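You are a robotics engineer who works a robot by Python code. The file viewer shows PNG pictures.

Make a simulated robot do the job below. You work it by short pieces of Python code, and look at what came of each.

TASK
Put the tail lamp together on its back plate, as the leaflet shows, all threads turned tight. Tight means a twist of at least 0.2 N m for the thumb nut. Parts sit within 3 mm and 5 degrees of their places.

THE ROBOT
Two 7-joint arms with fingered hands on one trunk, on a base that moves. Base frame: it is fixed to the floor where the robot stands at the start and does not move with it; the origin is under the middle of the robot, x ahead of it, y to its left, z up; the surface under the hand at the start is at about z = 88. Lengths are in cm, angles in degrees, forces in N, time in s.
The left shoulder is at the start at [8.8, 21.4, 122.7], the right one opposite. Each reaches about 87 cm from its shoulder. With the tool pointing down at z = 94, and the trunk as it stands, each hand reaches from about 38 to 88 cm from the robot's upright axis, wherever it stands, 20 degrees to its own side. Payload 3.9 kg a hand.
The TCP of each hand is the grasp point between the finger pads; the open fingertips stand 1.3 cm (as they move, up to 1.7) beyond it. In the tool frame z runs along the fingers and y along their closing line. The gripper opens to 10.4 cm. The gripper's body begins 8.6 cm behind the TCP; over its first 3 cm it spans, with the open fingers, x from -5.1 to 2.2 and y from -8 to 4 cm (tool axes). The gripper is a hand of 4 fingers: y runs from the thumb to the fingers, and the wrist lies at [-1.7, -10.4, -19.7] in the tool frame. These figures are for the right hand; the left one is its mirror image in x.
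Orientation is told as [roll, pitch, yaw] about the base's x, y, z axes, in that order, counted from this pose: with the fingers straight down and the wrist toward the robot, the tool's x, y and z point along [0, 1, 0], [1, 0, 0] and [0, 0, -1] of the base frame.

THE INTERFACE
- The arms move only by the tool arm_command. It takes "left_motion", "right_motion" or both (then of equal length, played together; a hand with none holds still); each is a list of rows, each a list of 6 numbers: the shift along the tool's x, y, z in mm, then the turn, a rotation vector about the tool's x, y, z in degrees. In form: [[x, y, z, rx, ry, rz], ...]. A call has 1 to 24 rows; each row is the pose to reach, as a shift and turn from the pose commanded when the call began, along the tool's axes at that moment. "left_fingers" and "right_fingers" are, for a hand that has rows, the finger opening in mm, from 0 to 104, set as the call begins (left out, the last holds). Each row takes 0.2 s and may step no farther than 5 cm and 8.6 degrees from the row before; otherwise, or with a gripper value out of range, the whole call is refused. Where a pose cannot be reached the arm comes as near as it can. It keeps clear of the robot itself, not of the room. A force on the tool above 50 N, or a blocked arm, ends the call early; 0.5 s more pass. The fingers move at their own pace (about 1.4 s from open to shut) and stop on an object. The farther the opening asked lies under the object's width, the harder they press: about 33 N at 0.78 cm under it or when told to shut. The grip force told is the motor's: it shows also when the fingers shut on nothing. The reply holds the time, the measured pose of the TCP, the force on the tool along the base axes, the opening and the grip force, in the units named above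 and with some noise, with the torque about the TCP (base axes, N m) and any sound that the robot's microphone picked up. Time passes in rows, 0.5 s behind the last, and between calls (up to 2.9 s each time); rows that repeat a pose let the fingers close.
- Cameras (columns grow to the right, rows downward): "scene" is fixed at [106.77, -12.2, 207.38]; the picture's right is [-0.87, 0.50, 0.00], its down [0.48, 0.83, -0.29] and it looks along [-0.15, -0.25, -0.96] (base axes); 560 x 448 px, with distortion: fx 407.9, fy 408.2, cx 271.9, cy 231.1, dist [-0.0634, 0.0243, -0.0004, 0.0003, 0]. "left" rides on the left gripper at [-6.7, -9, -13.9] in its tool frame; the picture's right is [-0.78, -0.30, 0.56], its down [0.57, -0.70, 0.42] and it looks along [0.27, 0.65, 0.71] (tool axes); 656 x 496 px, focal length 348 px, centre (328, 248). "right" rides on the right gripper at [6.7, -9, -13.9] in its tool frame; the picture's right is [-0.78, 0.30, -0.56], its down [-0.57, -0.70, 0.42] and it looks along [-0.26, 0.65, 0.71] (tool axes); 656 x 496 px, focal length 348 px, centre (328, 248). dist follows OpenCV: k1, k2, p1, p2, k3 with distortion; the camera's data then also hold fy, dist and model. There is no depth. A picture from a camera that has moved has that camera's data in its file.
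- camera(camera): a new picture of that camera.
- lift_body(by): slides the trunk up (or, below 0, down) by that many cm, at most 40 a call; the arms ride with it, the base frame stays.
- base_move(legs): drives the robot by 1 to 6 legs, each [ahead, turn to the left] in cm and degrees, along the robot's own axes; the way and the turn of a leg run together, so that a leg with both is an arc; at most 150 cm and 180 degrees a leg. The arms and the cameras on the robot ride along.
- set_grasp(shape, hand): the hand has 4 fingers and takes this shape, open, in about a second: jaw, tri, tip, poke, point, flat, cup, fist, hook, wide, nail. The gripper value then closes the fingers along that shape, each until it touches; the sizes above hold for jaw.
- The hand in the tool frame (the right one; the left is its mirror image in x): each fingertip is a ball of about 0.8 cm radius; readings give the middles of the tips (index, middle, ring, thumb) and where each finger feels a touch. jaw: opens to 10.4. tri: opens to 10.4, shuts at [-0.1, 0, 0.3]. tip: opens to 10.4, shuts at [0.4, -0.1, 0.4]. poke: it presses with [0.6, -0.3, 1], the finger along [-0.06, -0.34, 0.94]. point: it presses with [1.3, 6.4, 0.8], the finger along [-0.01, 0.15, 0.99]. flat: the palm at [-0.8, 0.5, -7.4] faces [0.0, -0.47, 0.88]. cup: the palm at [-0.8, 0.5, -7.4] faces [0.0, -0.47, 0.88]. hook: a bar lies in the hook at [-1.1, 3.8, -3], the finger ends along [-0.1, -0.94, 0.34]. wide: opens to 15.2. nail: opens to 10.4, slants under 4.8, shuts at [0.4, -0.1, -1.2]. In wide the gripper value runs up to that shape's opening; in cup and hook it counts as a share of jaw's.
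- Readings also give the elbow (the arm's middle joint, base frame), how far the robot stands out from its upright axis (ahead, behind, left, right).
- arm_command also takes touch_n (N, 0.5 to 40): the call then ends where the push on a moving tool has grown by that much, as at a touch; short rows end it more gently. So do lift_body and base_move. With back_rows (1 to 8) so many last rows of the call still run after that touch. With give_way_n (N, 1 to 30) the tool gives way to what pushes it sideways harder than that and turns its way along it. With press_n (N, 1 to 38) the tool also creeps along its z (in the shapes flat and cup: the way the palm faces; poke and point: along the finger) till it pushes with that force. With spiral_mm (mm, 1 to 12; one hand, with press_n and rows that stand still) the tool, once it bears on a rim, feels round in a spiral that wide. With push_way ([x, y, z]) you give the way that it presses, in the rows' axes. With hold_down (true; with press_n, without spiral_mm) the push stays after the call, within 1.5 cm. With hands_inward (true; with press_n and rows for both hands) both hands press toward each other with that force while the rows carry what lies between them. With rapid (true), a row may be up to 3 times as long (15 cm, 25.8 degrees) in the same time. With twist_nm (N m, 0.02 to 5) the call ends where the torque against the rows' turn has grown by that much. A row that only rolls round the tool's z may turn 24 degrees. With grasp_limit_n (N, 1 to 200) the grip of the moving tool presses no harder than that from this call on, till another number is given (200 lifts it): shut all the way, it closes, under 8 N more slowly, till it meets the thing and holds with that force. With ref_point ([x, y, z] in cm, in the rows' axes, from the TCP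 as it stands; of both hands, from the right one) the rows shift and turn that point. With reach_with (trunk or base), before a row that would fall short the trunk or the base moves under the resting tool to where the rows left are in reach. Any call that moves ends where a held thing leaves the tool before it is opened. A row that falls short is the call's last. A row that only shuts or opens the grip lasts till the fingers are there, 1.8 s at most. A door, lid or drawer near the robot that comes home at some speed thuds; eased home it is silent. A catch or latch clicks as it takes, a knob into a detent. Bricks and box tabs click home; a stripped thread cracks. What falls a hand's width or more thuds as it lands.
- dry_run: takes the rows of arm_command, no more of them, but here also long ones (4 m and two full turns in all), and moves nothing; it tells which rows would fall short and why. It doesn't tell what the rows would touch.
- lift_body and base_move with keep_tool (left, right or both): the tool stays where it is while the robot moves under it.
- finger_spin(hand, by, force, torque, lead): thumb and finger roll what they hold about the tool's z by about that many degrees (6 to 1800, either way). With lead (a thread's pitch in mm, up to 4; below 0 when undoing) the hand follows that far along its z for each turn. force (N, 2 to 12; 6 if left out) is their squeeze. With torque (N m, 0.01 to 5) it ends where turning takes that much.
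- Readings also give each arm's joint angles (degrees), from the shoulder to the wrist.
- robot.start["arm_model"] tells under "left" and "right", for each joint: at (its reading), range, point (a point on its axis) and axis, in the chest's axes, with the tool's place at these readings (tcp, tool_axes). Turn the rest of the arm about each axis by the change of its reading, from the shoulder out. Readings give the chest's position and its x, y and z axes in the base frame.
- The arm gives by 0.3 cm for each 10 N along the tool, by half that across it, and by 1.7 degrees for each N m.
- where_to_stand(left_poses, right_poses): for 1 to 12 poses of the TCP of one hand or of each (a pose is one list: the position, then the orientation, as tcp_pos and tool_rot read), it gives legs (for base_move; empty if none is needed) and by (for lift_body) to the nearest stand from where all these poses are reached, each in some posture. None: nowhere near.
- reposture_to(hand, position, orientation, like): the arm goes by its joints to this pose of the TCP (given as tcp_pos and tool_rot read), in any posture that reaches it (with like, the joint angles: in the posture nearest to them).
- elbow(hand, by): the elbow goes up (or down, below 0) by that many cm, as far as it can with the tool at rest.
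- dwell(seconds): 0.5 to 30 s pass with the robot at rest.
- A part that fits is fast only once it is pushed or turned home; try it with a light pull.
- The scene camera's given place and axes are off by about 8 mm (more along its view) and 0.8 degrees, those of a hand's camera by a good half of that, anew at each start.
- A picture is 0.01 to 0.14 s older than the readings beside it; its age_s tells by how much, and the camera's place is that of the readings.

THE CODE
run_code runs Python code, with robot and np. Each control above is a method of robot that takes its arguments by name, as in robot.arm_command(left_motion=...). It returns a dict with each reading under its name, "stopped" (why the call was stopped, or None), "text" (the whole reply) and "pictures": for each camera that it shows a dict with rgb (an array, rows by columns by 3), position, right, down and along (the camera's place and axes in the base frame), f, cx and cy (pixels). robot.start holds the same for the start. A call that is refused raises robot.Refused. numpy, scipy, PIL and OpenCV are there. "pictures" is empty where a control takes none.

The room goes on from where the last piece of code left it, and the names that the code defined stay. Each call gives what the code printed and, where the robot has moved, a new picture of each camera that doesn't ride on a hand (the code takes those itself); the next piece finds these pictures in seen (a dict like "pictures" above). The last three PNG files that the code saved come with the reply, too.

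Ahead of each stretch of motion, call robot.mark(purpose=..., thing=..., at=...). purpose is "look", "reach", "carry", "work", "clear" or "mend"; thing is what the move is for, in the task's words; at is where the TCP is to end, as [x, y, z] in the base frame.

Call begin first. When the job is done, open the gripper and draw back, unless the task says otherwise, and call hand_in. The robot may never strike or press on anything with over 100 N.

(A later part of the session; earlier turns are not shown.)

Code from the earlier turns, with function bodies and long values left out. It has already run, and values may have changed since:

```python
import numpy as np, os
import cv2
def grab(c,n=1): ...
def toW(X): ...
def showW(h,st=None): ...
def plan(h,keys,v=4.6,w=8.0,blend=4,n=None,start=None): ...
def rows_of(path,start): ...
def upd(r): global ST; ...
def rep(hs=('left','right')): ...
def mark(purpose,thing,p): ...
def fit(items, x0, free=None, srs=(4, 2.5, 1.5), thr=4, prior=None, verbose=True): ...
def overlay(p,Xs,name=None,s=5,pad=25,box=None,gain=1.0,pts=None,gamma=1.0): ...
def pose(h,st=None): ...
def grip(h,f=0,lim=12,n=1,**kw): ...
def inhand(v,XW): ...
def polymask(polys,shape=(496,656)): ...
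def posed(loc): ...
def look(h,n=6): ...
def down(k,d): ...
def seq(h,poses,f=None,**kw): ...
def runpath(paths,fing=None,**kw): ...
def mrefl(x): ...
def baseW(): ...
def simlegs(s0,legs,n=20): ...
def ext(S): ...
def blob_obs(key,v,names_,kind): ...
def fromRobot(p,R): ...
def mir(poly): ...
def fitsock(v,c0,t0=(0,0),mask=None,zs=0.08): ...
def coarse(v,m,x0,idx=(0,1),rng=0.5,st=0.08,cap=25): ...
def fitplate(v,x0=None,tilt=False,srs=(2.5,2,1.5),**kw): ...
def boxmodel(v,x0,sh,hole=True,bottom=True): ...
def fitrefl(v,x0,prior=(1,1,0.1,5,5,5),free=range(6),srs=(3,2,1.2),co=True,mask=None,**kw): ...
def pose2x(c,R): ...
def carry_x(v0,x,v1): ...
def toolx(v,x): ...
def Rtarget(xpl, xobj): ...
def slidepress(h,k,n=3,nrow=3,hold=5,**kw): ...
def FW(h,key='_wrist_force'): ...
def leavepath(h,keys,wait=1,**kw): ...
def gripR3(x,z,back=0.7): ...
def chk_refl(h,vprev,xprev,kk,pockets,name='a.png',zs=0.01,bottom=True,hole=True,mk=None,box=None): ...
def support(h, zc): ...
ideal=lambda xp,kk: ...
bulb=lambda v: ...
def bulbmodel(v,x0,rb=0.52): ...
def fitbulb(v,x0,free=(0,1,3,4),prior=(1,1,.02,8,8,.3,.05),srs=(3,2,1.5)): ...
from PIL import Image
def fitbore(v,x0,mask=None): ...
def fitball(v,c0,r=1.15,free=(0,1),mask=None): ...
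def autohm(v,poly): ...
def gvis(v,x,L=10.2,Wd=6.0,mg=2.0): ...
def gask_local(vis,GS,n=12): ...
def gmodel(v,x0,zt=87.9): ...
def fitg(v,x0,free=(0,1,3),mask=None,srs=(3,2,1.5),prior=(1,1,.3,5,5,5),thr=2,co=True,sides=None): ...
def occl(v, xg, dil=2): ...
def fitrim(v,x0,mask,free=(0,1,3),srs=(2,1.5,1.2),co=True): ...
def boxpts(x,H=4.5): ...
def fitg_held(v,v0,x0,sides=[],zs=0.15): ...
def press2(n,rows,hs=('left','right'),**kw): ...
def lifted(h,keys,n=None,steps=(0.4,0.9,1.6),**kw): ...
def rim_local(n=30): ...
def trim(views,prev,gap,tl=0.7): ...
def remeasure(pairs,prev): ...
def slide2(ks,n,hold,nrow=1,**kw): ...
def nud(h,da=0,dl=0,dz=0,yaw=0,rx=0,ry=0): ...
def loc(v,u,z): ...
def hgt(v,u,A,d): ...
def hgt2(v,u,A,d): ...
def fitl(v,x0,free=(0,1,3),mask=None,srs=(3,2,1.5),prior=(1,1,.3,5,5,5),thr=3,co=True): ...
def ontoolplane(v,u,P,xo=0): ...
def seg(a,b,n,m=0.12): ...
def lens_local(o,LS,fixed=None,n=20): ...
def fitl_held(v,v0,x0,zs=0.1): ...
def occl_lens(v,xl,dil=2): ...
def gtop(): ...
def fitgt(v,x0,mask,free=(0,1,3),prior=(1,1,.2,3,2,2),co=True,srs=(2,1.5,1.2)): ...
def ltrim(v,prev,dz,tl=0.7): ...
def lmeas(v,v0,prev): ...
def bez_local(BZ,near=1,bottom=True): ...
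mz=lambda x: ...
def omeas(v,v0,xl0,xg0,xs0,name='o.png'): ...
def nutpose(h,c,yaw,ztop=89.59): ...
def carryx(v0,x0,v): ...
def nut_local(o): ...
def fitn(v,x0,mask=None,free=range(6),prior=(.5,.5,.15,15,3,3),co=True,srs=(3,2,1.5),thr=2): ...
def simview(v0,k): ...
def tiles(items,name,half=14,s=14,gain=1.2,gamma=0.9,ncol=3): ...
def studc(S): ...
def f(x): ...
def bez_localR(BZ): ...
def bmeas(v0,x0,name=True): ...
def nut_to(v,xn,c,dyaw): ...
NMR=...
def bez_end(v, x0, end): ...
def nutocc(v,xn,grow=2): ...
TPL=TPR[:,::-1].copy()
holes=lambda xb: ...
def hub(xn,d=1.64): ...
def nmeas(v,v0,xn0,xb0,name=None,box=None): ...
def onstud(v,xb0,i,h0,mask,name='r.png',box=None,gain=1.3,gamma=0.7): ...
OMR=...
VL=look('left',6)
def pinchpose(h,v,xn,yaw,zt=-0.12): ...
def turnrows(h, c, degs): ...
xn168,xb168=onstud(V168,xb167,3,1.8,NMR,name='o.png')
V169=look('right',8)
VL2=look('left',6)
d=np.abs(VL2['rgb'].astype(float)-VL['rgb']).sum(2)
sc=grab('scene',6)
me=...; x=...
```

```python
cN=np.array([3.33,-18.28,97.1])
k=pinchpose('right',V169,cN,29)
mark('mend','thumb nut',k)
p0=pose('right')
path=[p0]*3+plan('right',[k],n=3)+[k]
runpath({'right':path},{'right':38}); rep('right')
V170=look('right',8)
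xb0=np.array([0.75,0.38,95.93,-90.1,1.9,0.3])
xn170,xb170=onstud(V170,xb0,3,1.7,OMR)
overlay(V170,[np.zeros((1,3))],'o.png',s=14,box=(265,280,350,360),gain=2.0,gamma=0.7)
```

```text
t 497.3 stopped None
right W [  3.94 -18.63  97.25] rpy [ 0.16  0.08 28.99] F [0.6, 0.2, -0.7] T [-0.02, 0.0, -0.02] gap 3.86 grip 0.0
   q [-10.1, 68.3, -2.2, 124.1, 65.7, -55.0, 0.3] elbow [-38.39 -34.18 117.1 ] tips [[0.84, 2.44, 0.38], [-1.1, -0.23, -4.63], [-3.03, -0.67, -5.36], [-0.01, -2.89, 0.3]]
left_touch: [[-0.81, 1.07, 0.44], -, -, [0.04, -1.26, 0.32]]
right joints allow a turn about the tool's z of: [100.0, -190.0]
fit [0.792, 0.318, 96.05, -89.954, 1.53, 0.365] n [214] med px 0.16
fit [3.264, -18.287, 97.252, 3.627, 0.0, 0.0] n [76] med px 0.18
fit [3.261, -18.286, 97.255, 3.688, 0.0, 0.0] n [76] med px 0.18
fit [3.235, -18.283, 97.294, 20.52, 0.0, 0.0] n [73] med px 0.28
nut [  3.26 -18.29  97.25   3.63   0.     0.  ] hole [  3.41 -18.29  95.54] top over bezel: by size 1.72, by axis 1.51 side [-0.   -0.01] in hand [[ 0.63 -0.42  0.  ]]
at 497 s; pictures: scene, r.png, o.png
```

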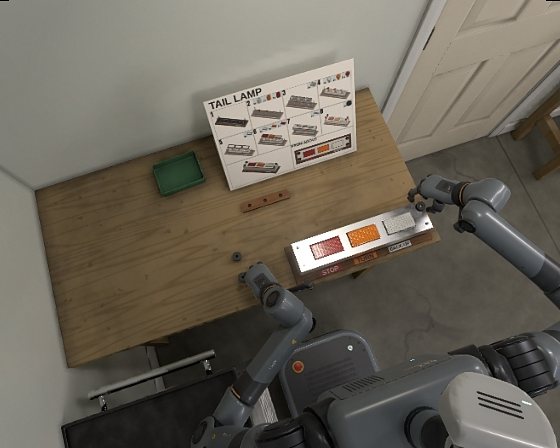

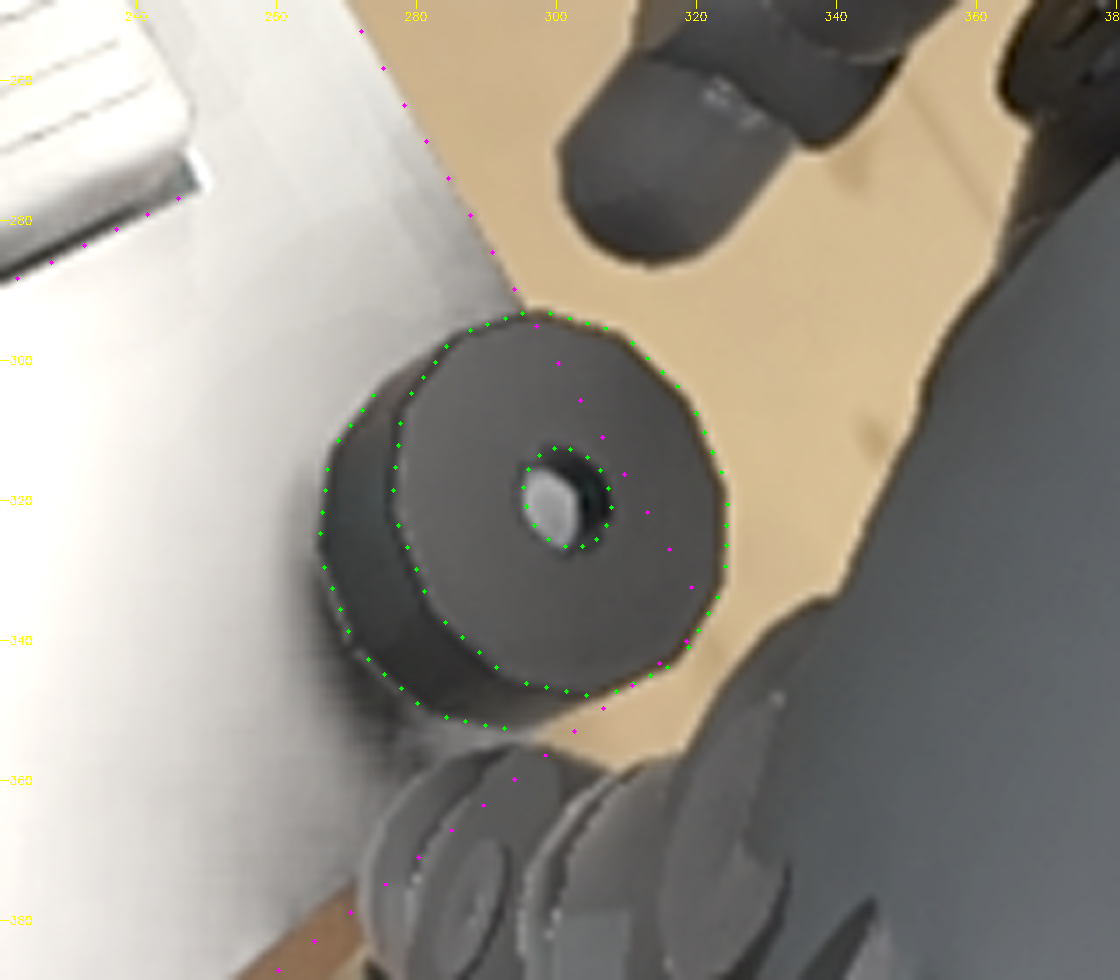

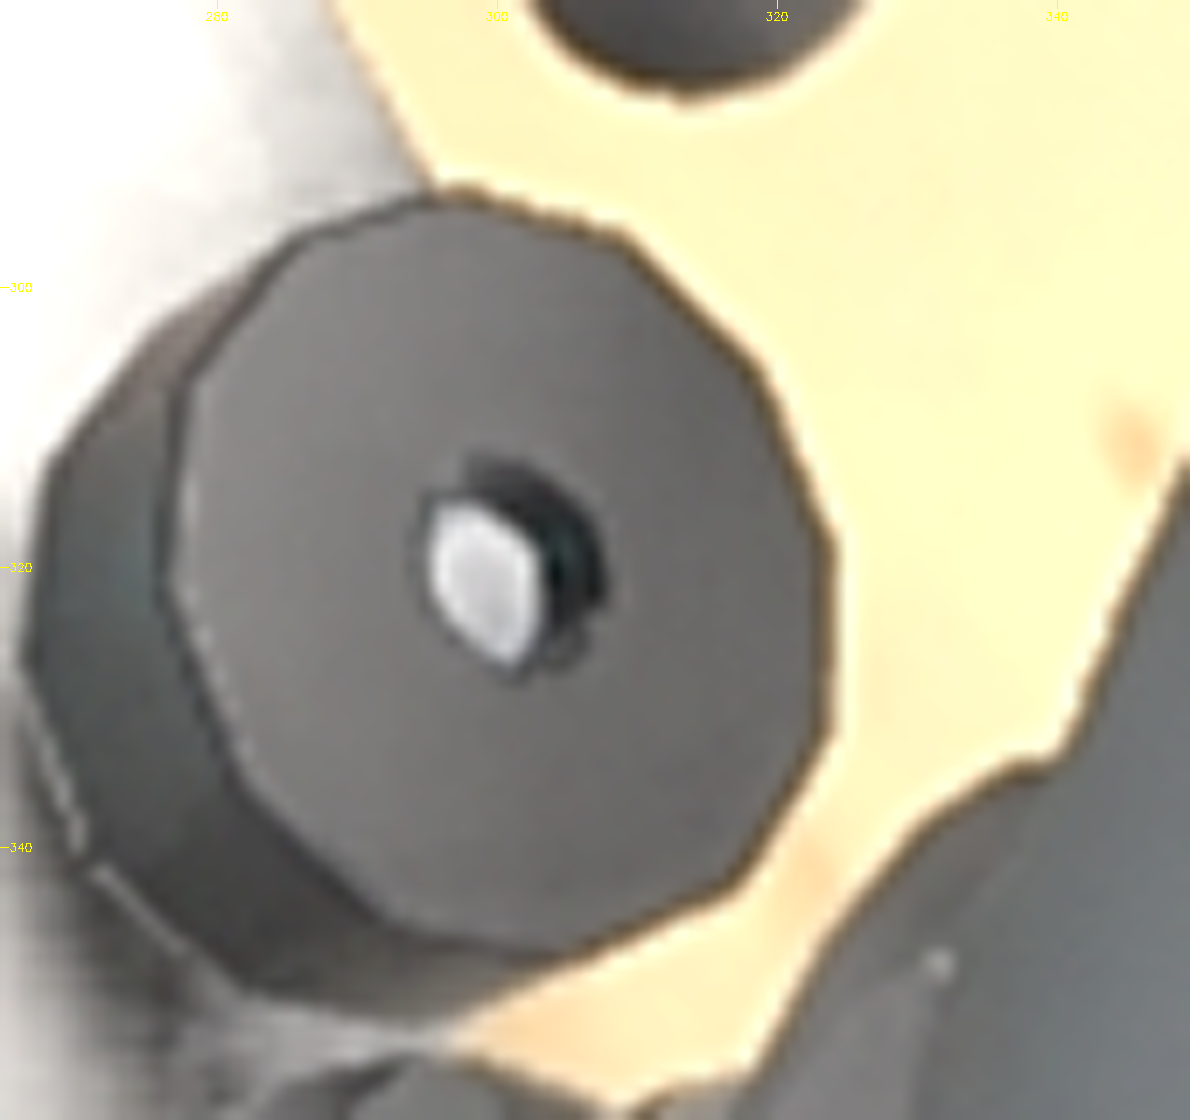

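```python
k=pinchpose('right',V170,xn170,29,zt=-0.05)
mark('mend','thumb nut',k)
seq('right',[k]*5,0,grasp_limit_n=14); rep('right')
c=toW(pose('right')[0]+pose('right')[1]@np.array([0.4,-0.1,0])); print(c)
ps=turnrows('right',c,-np.array([2,5,8,12]))
seq('right',ps,twist_nm=0.6); rep('right')
def leftend(x0=None):
    v=look('left',4); v['mask']=TPL|polymask([[(290,280),(370,280),(370,400),(290,400)]]); x0=np.array([0.72,0.3,95.9,-90.0,0,0.2]); me=posed(bez_end(v,x0,1)); x0=coarse(v,me,x0,idx=(2,1),rng=0.8,st=0.05)
    x=fit([(v,me)],x0,free=range(6),srs=(4,3,2,1.5),thr=3,prior=(.3,.3,.4,.3,1,.5),verbose=False); print('left holes',holes(x)[:2].round(2).tolist()); return v,x
VL3,_=leftend()
V171=look('right',6); xn171,xb171=onstud(V171,xb170,3,1.7,NMR)
```

```text
t 498.8 stopped None
right W [  3.56 -18.47  96.96] rpy [ 0.24  0.09 28.89] F [-0.1, 0.4, -0.1] T [-0.01, -0.01, -0.08] gap 2.27 grip 14.2
   q [-11.2, 68.3, -1.7, 124.8, 65.3, -54.7, 0.5] elbow [-39.09 -34.11 116.88] tips [[0.85, 1.65, 0.38], [-1.18, -0.31, -4.98], [-3.03, -0.69, -5.92], [-0.01, -1.98, 0.29]]
left_mean force: [0.21, -0.03, -0.16]
left_touch: [[-0.79, 1.14, 0.37], -, -, [-0.02, -1.3, 0.32]]
right_mean force: [0.37, 0.2, 0.2]
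right_touch: [[0.74, 1.25, 0.46], -, -, [-0.05, -1.42, 0.24]]
right joints allow a turn about the tool's z of: [100.0, -190.0]
[  3.28 -18.17  96.97]
t 500.0 stopped None
right W [  3.51 -18.56  96.92] rpy [ 0.06 -0.36 40.94] F [1.3, -1.0, 0.7] T [-0.02, 0.0, -0.16] gap 2.26 grip 13.5
   q [-8.2, 69.8, -1.5, 121.0, 78.2, -56.0, -16.9] elbow [-37.45 -34.33 117.48] tips [[0.85, 1.65, 0.38], [-1.11, -0.35, -5.72], [-3.05, -0.5, -6.42], [0.17, -2.05, 0.27]]
left_touch: [[-0.81, 1.05, 0.42], -, -, [-0.11, -1.37, 0.35]]
right_touch: [[0.85, 1.35, 0.34], -, -, [0.28, -1.42, 0.27]]
right joints allow a turn about the tool's z of: [110.0, -180.0]
left holes [[-1.89, 18.94, 96.59], [3.31, 18.96, 96.58]]
fit [0.665, 0.479, 95.862, -90.002, 1.577, 0.458] n [279] med px 0.33
fit [3.191, -18.254, 96.997, 5.987, 0.0, 0.0] n [60] med px 0.19
fit [3.176, -18.271, 97.012, 7.195, 0.0, 0.0] n [59] med px 0.15
fit [3.129, -18.268, 97.079, 10.618, 0.0, 0.0] n [61] med px 0.24
nut [  3.19 -18.25  97.     5.99   0.     0.  ] hole [  3.26 -18.13  95.33] top over bezel: by size 1.67, by axis 1.55 side [ 0.01 -0.11] in hand [[ 0.44 -0.04 -0.08]]
at 500 s; pictures: scene, r.png
```

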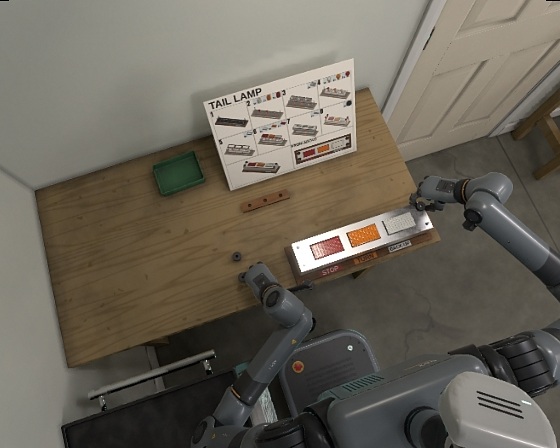

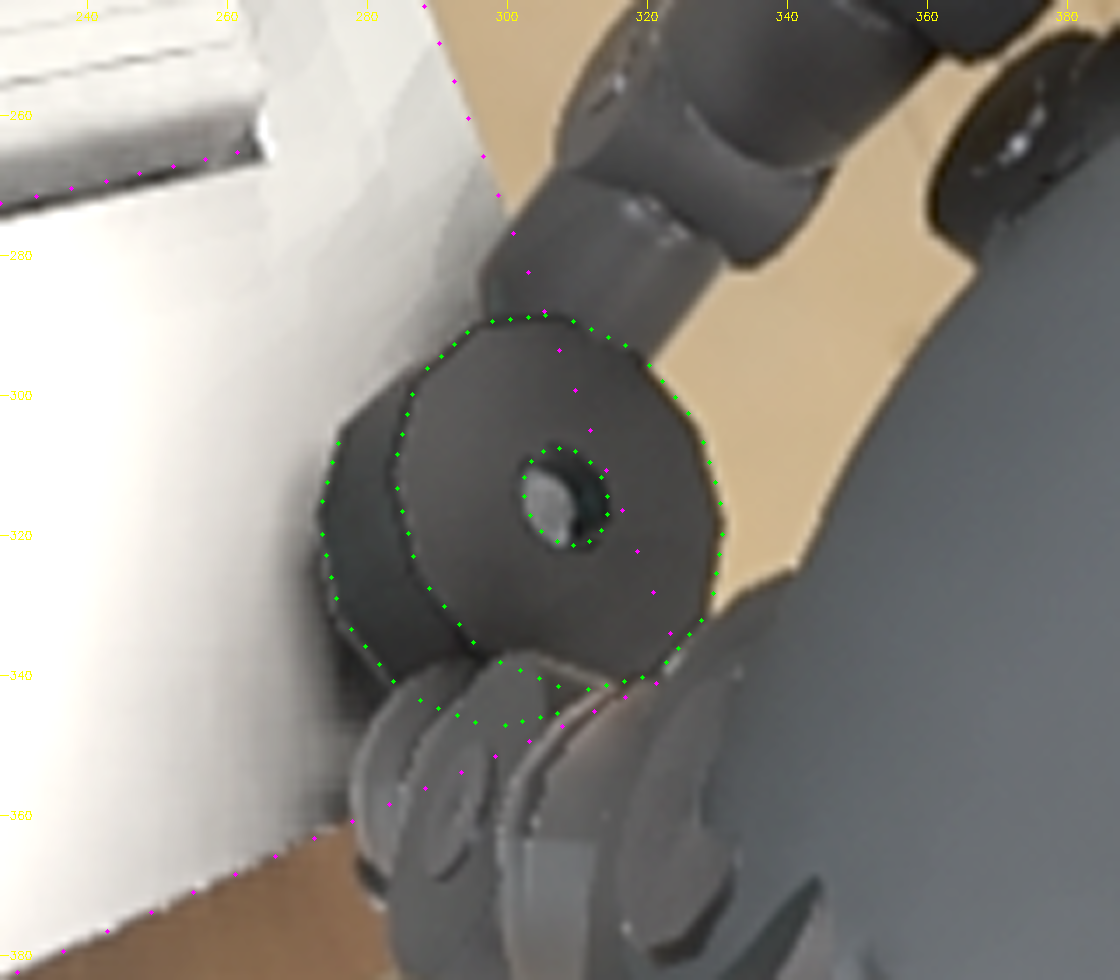

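```python
c=np.array([3.22,-18.22,97.0])
ps=turnrows('right',c,-np.arange(1,9)*4.0)
mark('mend','thumb nut',ps[-1])
seq('right',ps,twist_nm=0.5); rep('right')
VL3,_=leftend()
V172=look('right',6); xn172,xb172=onstud(V172,xb171,3,1.7,NMR)
```

```text
t 501.8 stopped None
right W [  3.65 -18.26  96.99] rpy [ 0.05 -0.33 72.97] F [0.7, 1.4, 0.0] T [-0.01, -0.04, -0.16] gap 2.26 grip 13.9
   q [6.0, 67.5, -6.6, 108.1, 98.5, -73.5, -54.7] elbow [-32.87 -33.6  116.76] tips [[0.79, 1.57, 0.33], [-1.1, -0.17, -5.8], [-2.98, -0.38, -6.43], [0.02, -1.92, 0.2]]
left_touch: [[-0.81, 1.15, 0.46], -, -, [-0.1, -1.34, 0.25]]
right_touch: [[0.68, 1.23, 0.45], -, -, [0.21, -1.37, 0.2]]
right joints allow a turn about the tool's z of: [140.0, -150.0]
left holes [[-1.94, 18.91, 96.54], [3.26, 18.93, 96.5]]
fit [0.577, 0.506, 95.99, -89.704, 1.863, 0.45] n [424] med px 0.15
fit [3.173, -18.241, 97.208, -7.549, 0.0, 0.0] n [60] med px 0.24
fit [3.143, -18.255, 97.259, 16.212, 0.0, 0.0] n [58] med px 0.29
fit [3.169, -18.243, 97.212, 22.873, 0.0, 0.0] n [59] med px 0.22
nut [  3.17 -18.24  97.21  -7.55   0.     0.  ] hole [  3.27 -18.09  95.36] top over bezel: by size 1.84, by axis 1.62 side [ 0.04 -0.04] in hand [[ 0.47 -0.12 -0.22]]
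at 502 s; pictures: scene, r.png
```

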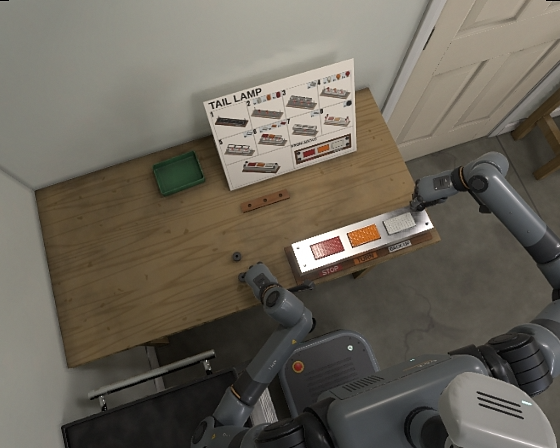

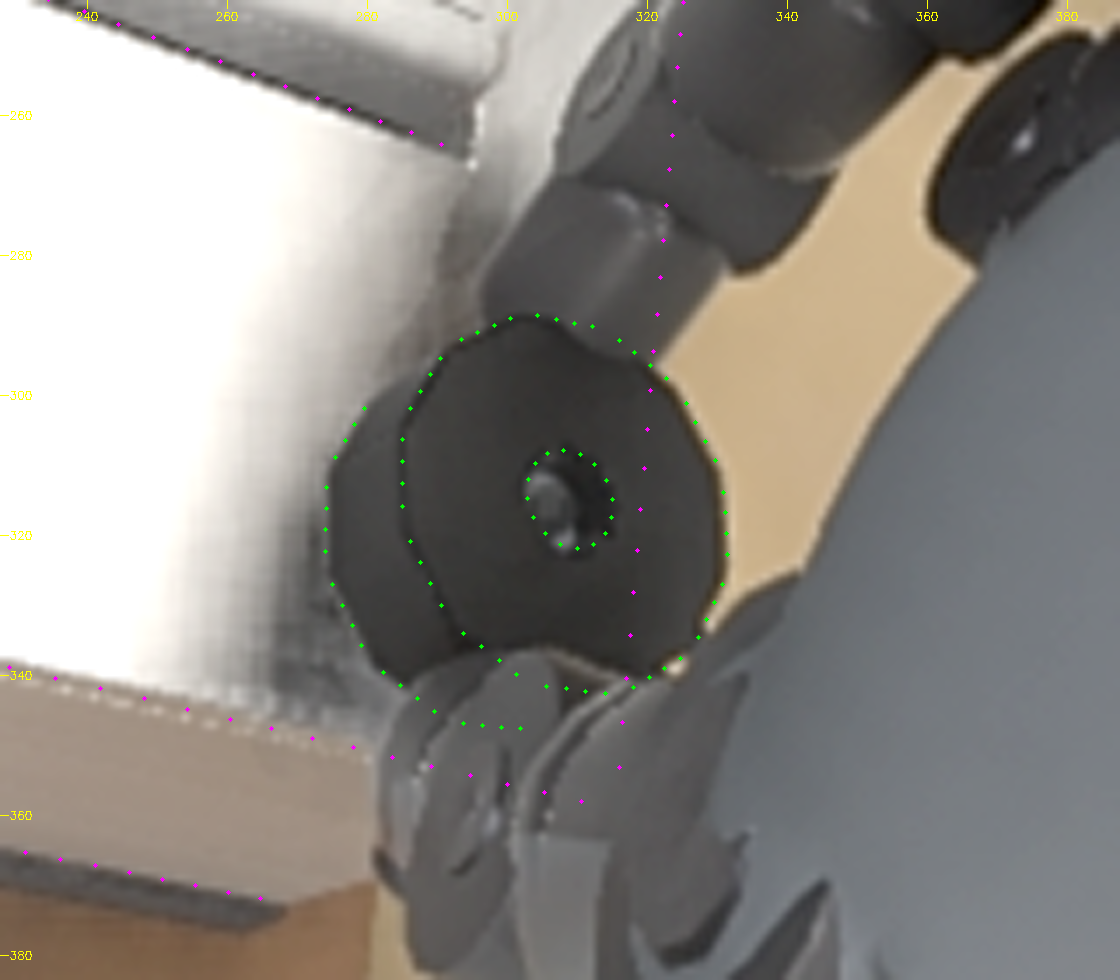

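```python
c=np.array([3.2,-18.22,97.0])
ps=[pose('right')]*2+turnrows('right',c,-np.arange(1,13)*6.0)
print(robot.dry_run(right_motion=rows_of(ps,pose('right')))['text'])
mark('mend','thumb nut',ps[-1])
seq('right',ps,0,twist_nm=0.5,grasp_limit_n=24); rep('right')
VL3,_=leftend()
V173=look('right',6); xn173,xb173=onstud(V173,xb172,3,1.7,NMR)
```

```text
every row is in reach
right fingertips at the last pose, as now bent (base frame): [[52.5, -24.1, 96.6], [52.6, -26.8, 102.8], [53.7, -28.3, 103.3], [50.6, -27.2, 96.8]]
t 505.0 stopped None
right W [  3.44 -17.72  97.07] rpy [ -0.02  -0.49 145.2 ] F [1.1, 1.1, 0.5] T [0.01, -0.02, -0.1] gap 1.94 grip 23.7
   q [41.2, 64.9, -40.6, 88.9, 108.5, -107.1, -113.8] elbow [-20.99 -30.38 121.08] tips [[0.79, 1.57, 0.33], [-1.1, -0.17, -5.8], [-2.98, -0.38, -6.43], [-0.09, -1.81, 0.21]]
left_touch: [[-0.82, 1.16, 0.38], -, -, [-0.01, -1.25, 0.29]]
right_touch: [[0.61, 1.18, 0.34], -, -, [0.13, -1.33, 0.24]]
right joints allow a turn about the tool's z of: [110.0, -70.0]
left holes [[-1.89, 18.95, 96.67], [3.31, 18.94, 96.66]]
fit [0.701, 0.693, 96.036, -90.423, 1.363, 0.065] n [72] med px 0.10
fit [3.263, -18.01, 97.204, 8.732, 0.0, 0.0] n [57] med px 0.21
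fit [3.268, -18.015, 97.214, 8.186, 0.0, 0.0] n [57] med px 0.22
fit [3.284, -18.076, 97.296, 9.707, 0.0, 0.0] n [57] med px 0.17
nut [  3.28 -18.08  97.3    9.71   0.     0.  ] hole [  3.16 -17.94  95.59] top over bezel: by size 1.71, by axis 1.48 side [0.06 0.02] in hand [[ 0.38 -0.08 -0.23]]
at 505 s; pictures: scene, r.png
```

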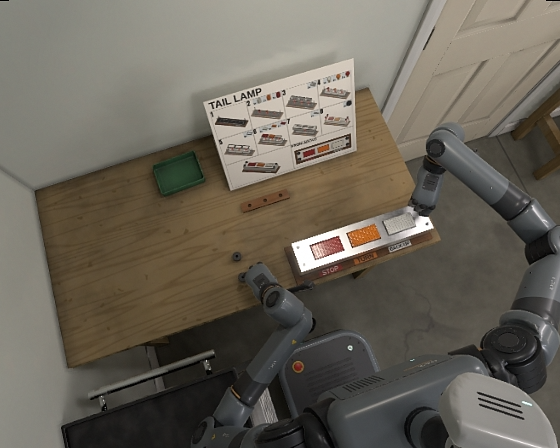

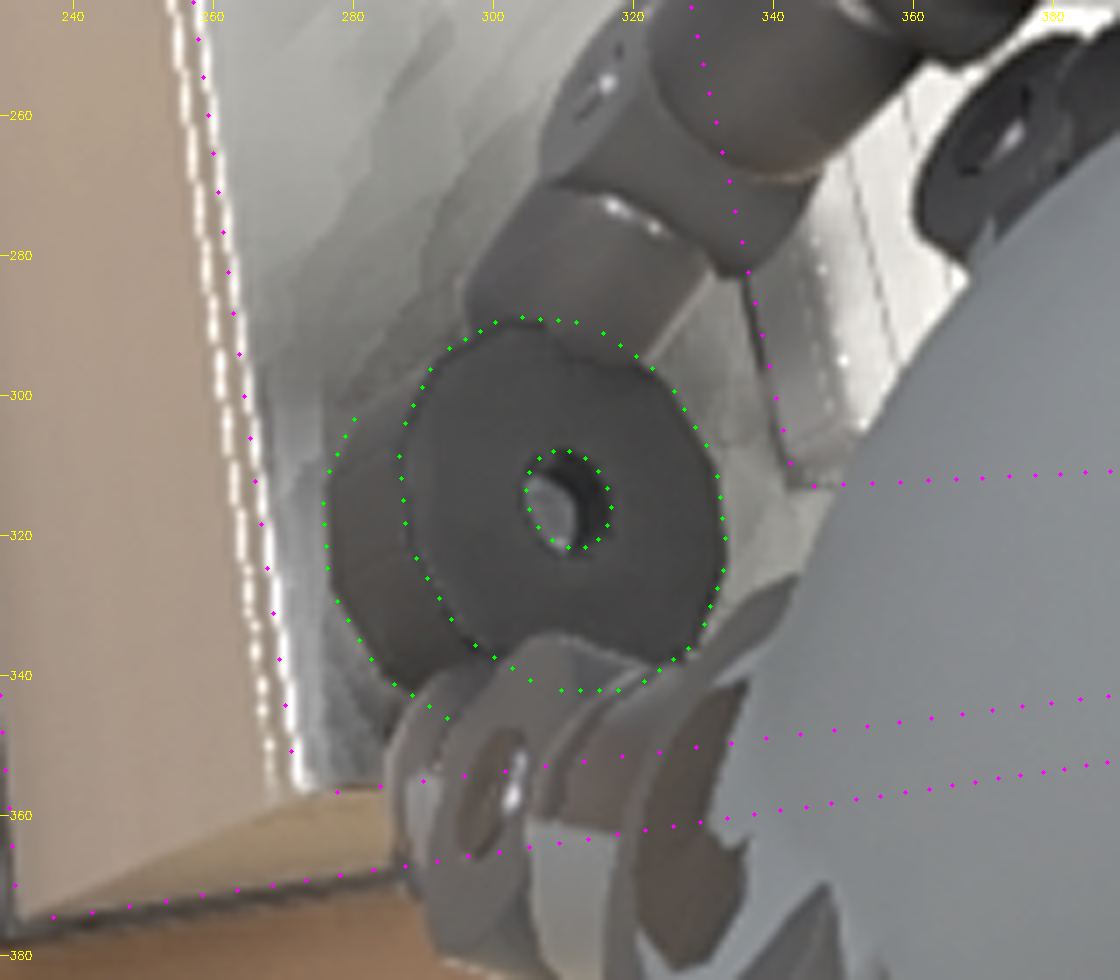

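```python
box=(470,0,656,345)
ims=[overlay(v,[np.zeros((1,3))],None,s=2.4,box=box) for v in (VL,VL2,VL3)]
Image.fromarray(np.hstack(ims)).save('l.png')
Image.fromarray(V173['rgb']).resize((1312,992),Image.BICUBIC).save('r.png')
Image.fromarray(V172['rgb']).resize((1312,992),Image.BICUBIC).save('o.png')
```

```text
at 505 s; pictures: l.png, r.png, o.png
```

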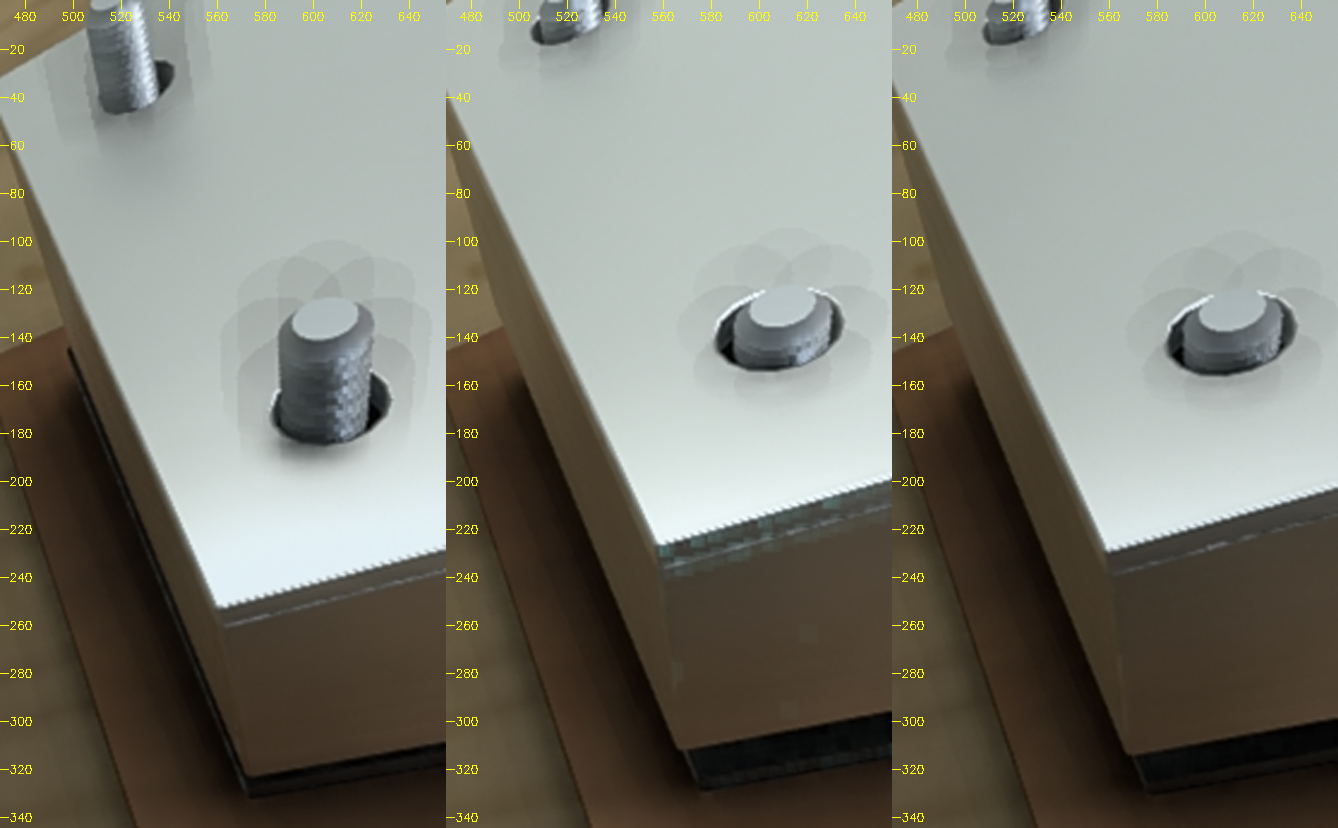

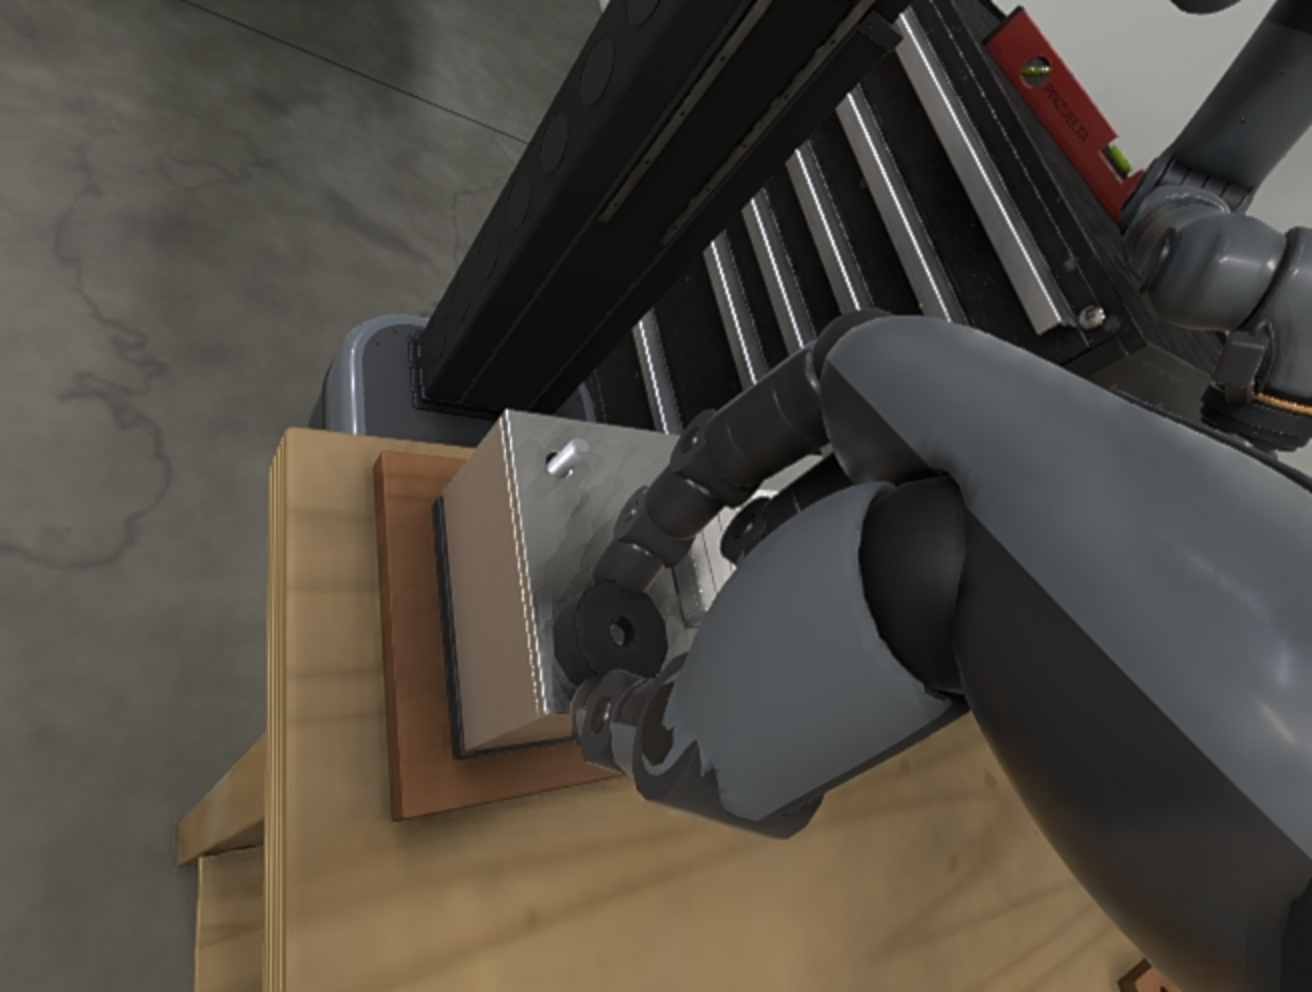

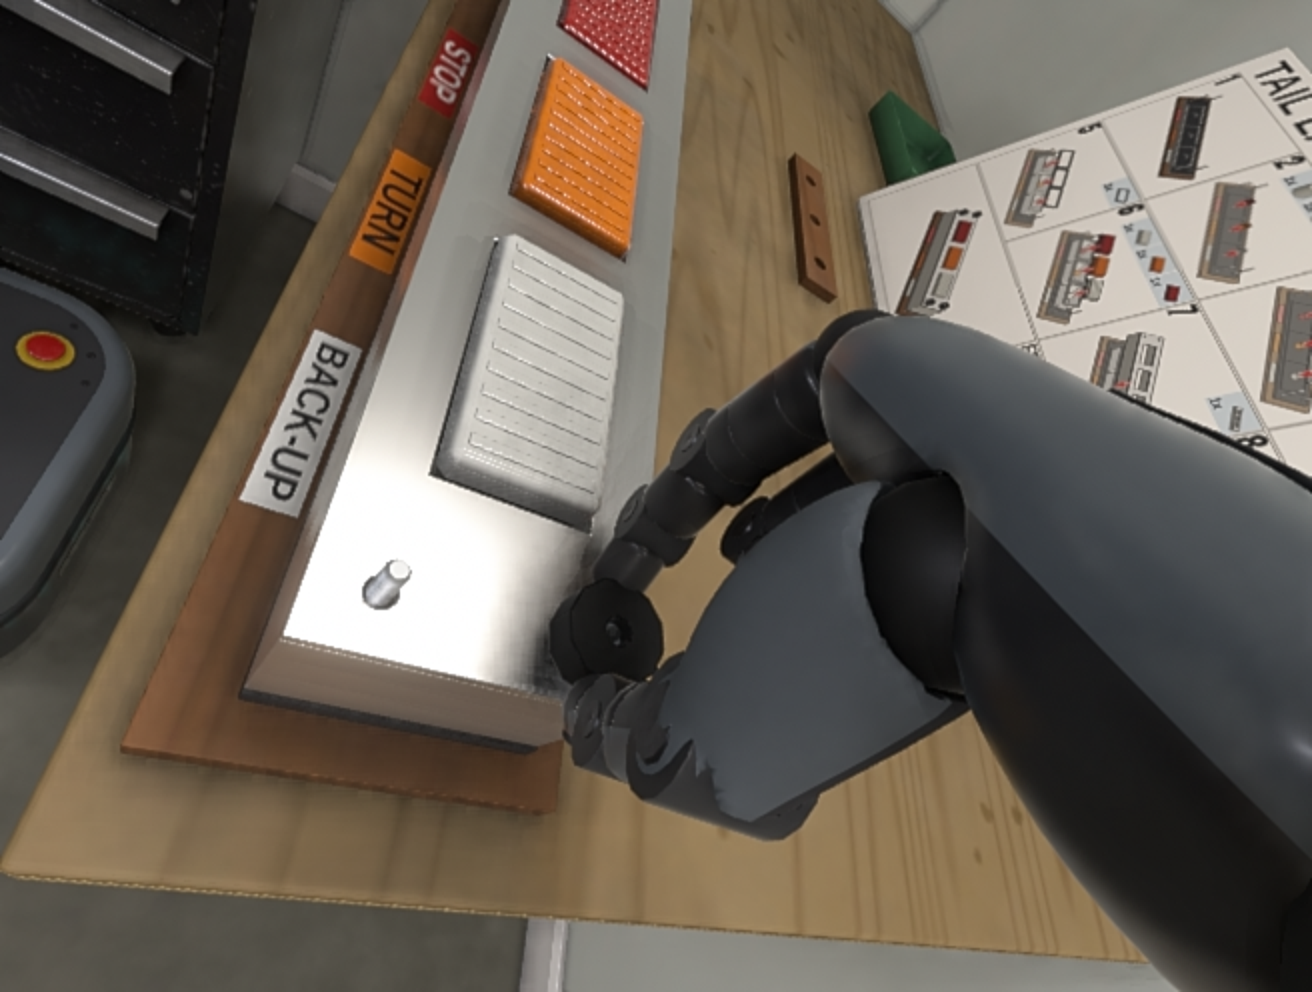

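```python
def regrip(h,c,yaw_to,zt=-0.12,gap=35,lim=22,step=8.0):
    # open, swing the hand round the nut at c (top centre) to yaw_to, close
    y0=showW(h)[1][2]; n=max(2,int(np.ceil(abs(yaw_to-y0)/step))); p0=pose(h)
    ks=[pinchpose(h,None,np.array(c),y0+(yaw_to-y0)*t,zt) for t in np.arange(1,n+1)/n]
    runpath({h:[p0]+ks},{h:gap})
    grip(h,0,lim)
cN=np.array([3.24,-18.2,97.2])
mark('mend','thumb nut',pinchpose('right',None,cN,30))
regrip('right',cN,30); rep('right')
V174=look('right',6); xn174,xb174=onstud(V174,xb171,3,1.7,NMR,name='o.png')
ps=turnrows('right',cN,-np.arange(1,16)*7.0)
mark('mend','thumb nut',ps[-1])
seq('right',ps,twist_nm=0.5); rep('right')
VL3,_=leftend()
V175=look('right',6); xn175,xb175=onstud(V175,xb173,3,1.7,NMR)
ims=[overlay(v,[np.zeros((1,3))],None,s=2.4,box=box) for v in (VL,VL2,VL3)]
Image.fromarray(np.hstack(ims)).save('l.png')
```

```text
t 510.8 stopped None
right W [  3.47 -18.47  96.88] rpy [-0.04  0.14 29.93] F [1.8, -0.7, -0.6] T [-0.04, -0.02, -0.07] gap 2.12 grip 22.4
   q [8.5, 101.7, -35.4, 126.5, 74.1, -24.9, 13.4] elbow [-34.6  -35.88 132.37] tips [[0.81, 1.62, 0.43], [-1.07, -0.3, -4.79], [-2.96, -0.69, -5.6], [-0.08, -1.96, 0.14]]
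left_mean force: [-0.08, 0.01, 0.1]
left_touch: [[-0.85, 1.13, 0.37], -, -, [-0.11, -1.43, 0.27]]
right_mean force: [0.59, -0.55, 0.06]
right_touch: [[0.8, 1.07, 0.41], -, -, [-0.01, -1.27, 0.19]]
right joints allow a turn about the tool's z of: [0.0, 0.0]
fit [0.656, 0.498, 95.805, -90.424, 1.317, 0.624] n [231] med px 0.43
fit [3.104, -18.202, 97.186, 8.553, 0.0, 0.0] n [58] med px 0.23
fit [3.258, -18.222, 96.982, 13.437, 0.0, 0.0] n [55] med px 0.17
fit [3.245, -18.231, 96.996, 13.675, 0.0, 0.0] n [55] med px 0.20
nut [  3.25 -18.23  97.    13.67   0.     0.  ] hole [  3.12 -18.14  95.35] top over bezel: by size 1.65, by axis 1.83 side [-0.01 -0.08] in hand [[ 0.31 -0.08 -0.12]]
t 514.2 stopped None
right W [  3.41 -17.93  96.96] rpy [ -0.07  -0.22 135.07] F [4.9, -0.1, 0.6] T [0.06, -0.05, -0.04] gap 1.82 grip 22.5
   q [39.0, 67.5, -38.8, 90.0, 111.2, -101.7, -106.8] elbow [-22.26 -31.13 120.93] tips [[0.81, 1.62, 0.43], [-1.13, -0.29, -5.72], [-3.02, -0.38, -6.42], [-0.12, -1.8, 0.21]]
left_touch: [[-0.79, 1.04, 0.34], -, -, [-0.09, -1.43, 0.23]]
right_touch: [[0.8, 1.24, 0.38], -, -, [-0.03, -1.33, 0.26]]
right joints allow a turn about the tool's z of: [90.0, -80.0]
left holes [[-1.87, 18.84, 96.01], [3.33, 18.82, 95.96]]
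fit [0.975, 0.184, 96.398, -90.423, 0.99, 0.195] n [75] med px 0.11
fit [3.201, -18.181, 97.129, 0.071, 0.0, 0.0] n [55] med px 0.21
fit [3.202, -18.194, 97.145, 0.341, 0.0, 0.0] n [56] med px 0.21
fit [3.197, -18.187, 97.134, 30.285, 0.0, 0.0] n [55] med px 0.22
nut [  3.2  -18.19  97.15   0.34   0.     0.  ] hole [  3.44 -18.45  96.07] top over bezel: by size 1.08, by axis 1.47 side [-0.18 -0.03] in hand [[ 0.33 -0.04 -0.19]]
at 514 s; pictures: scene, o.png, r.png, l.png
```

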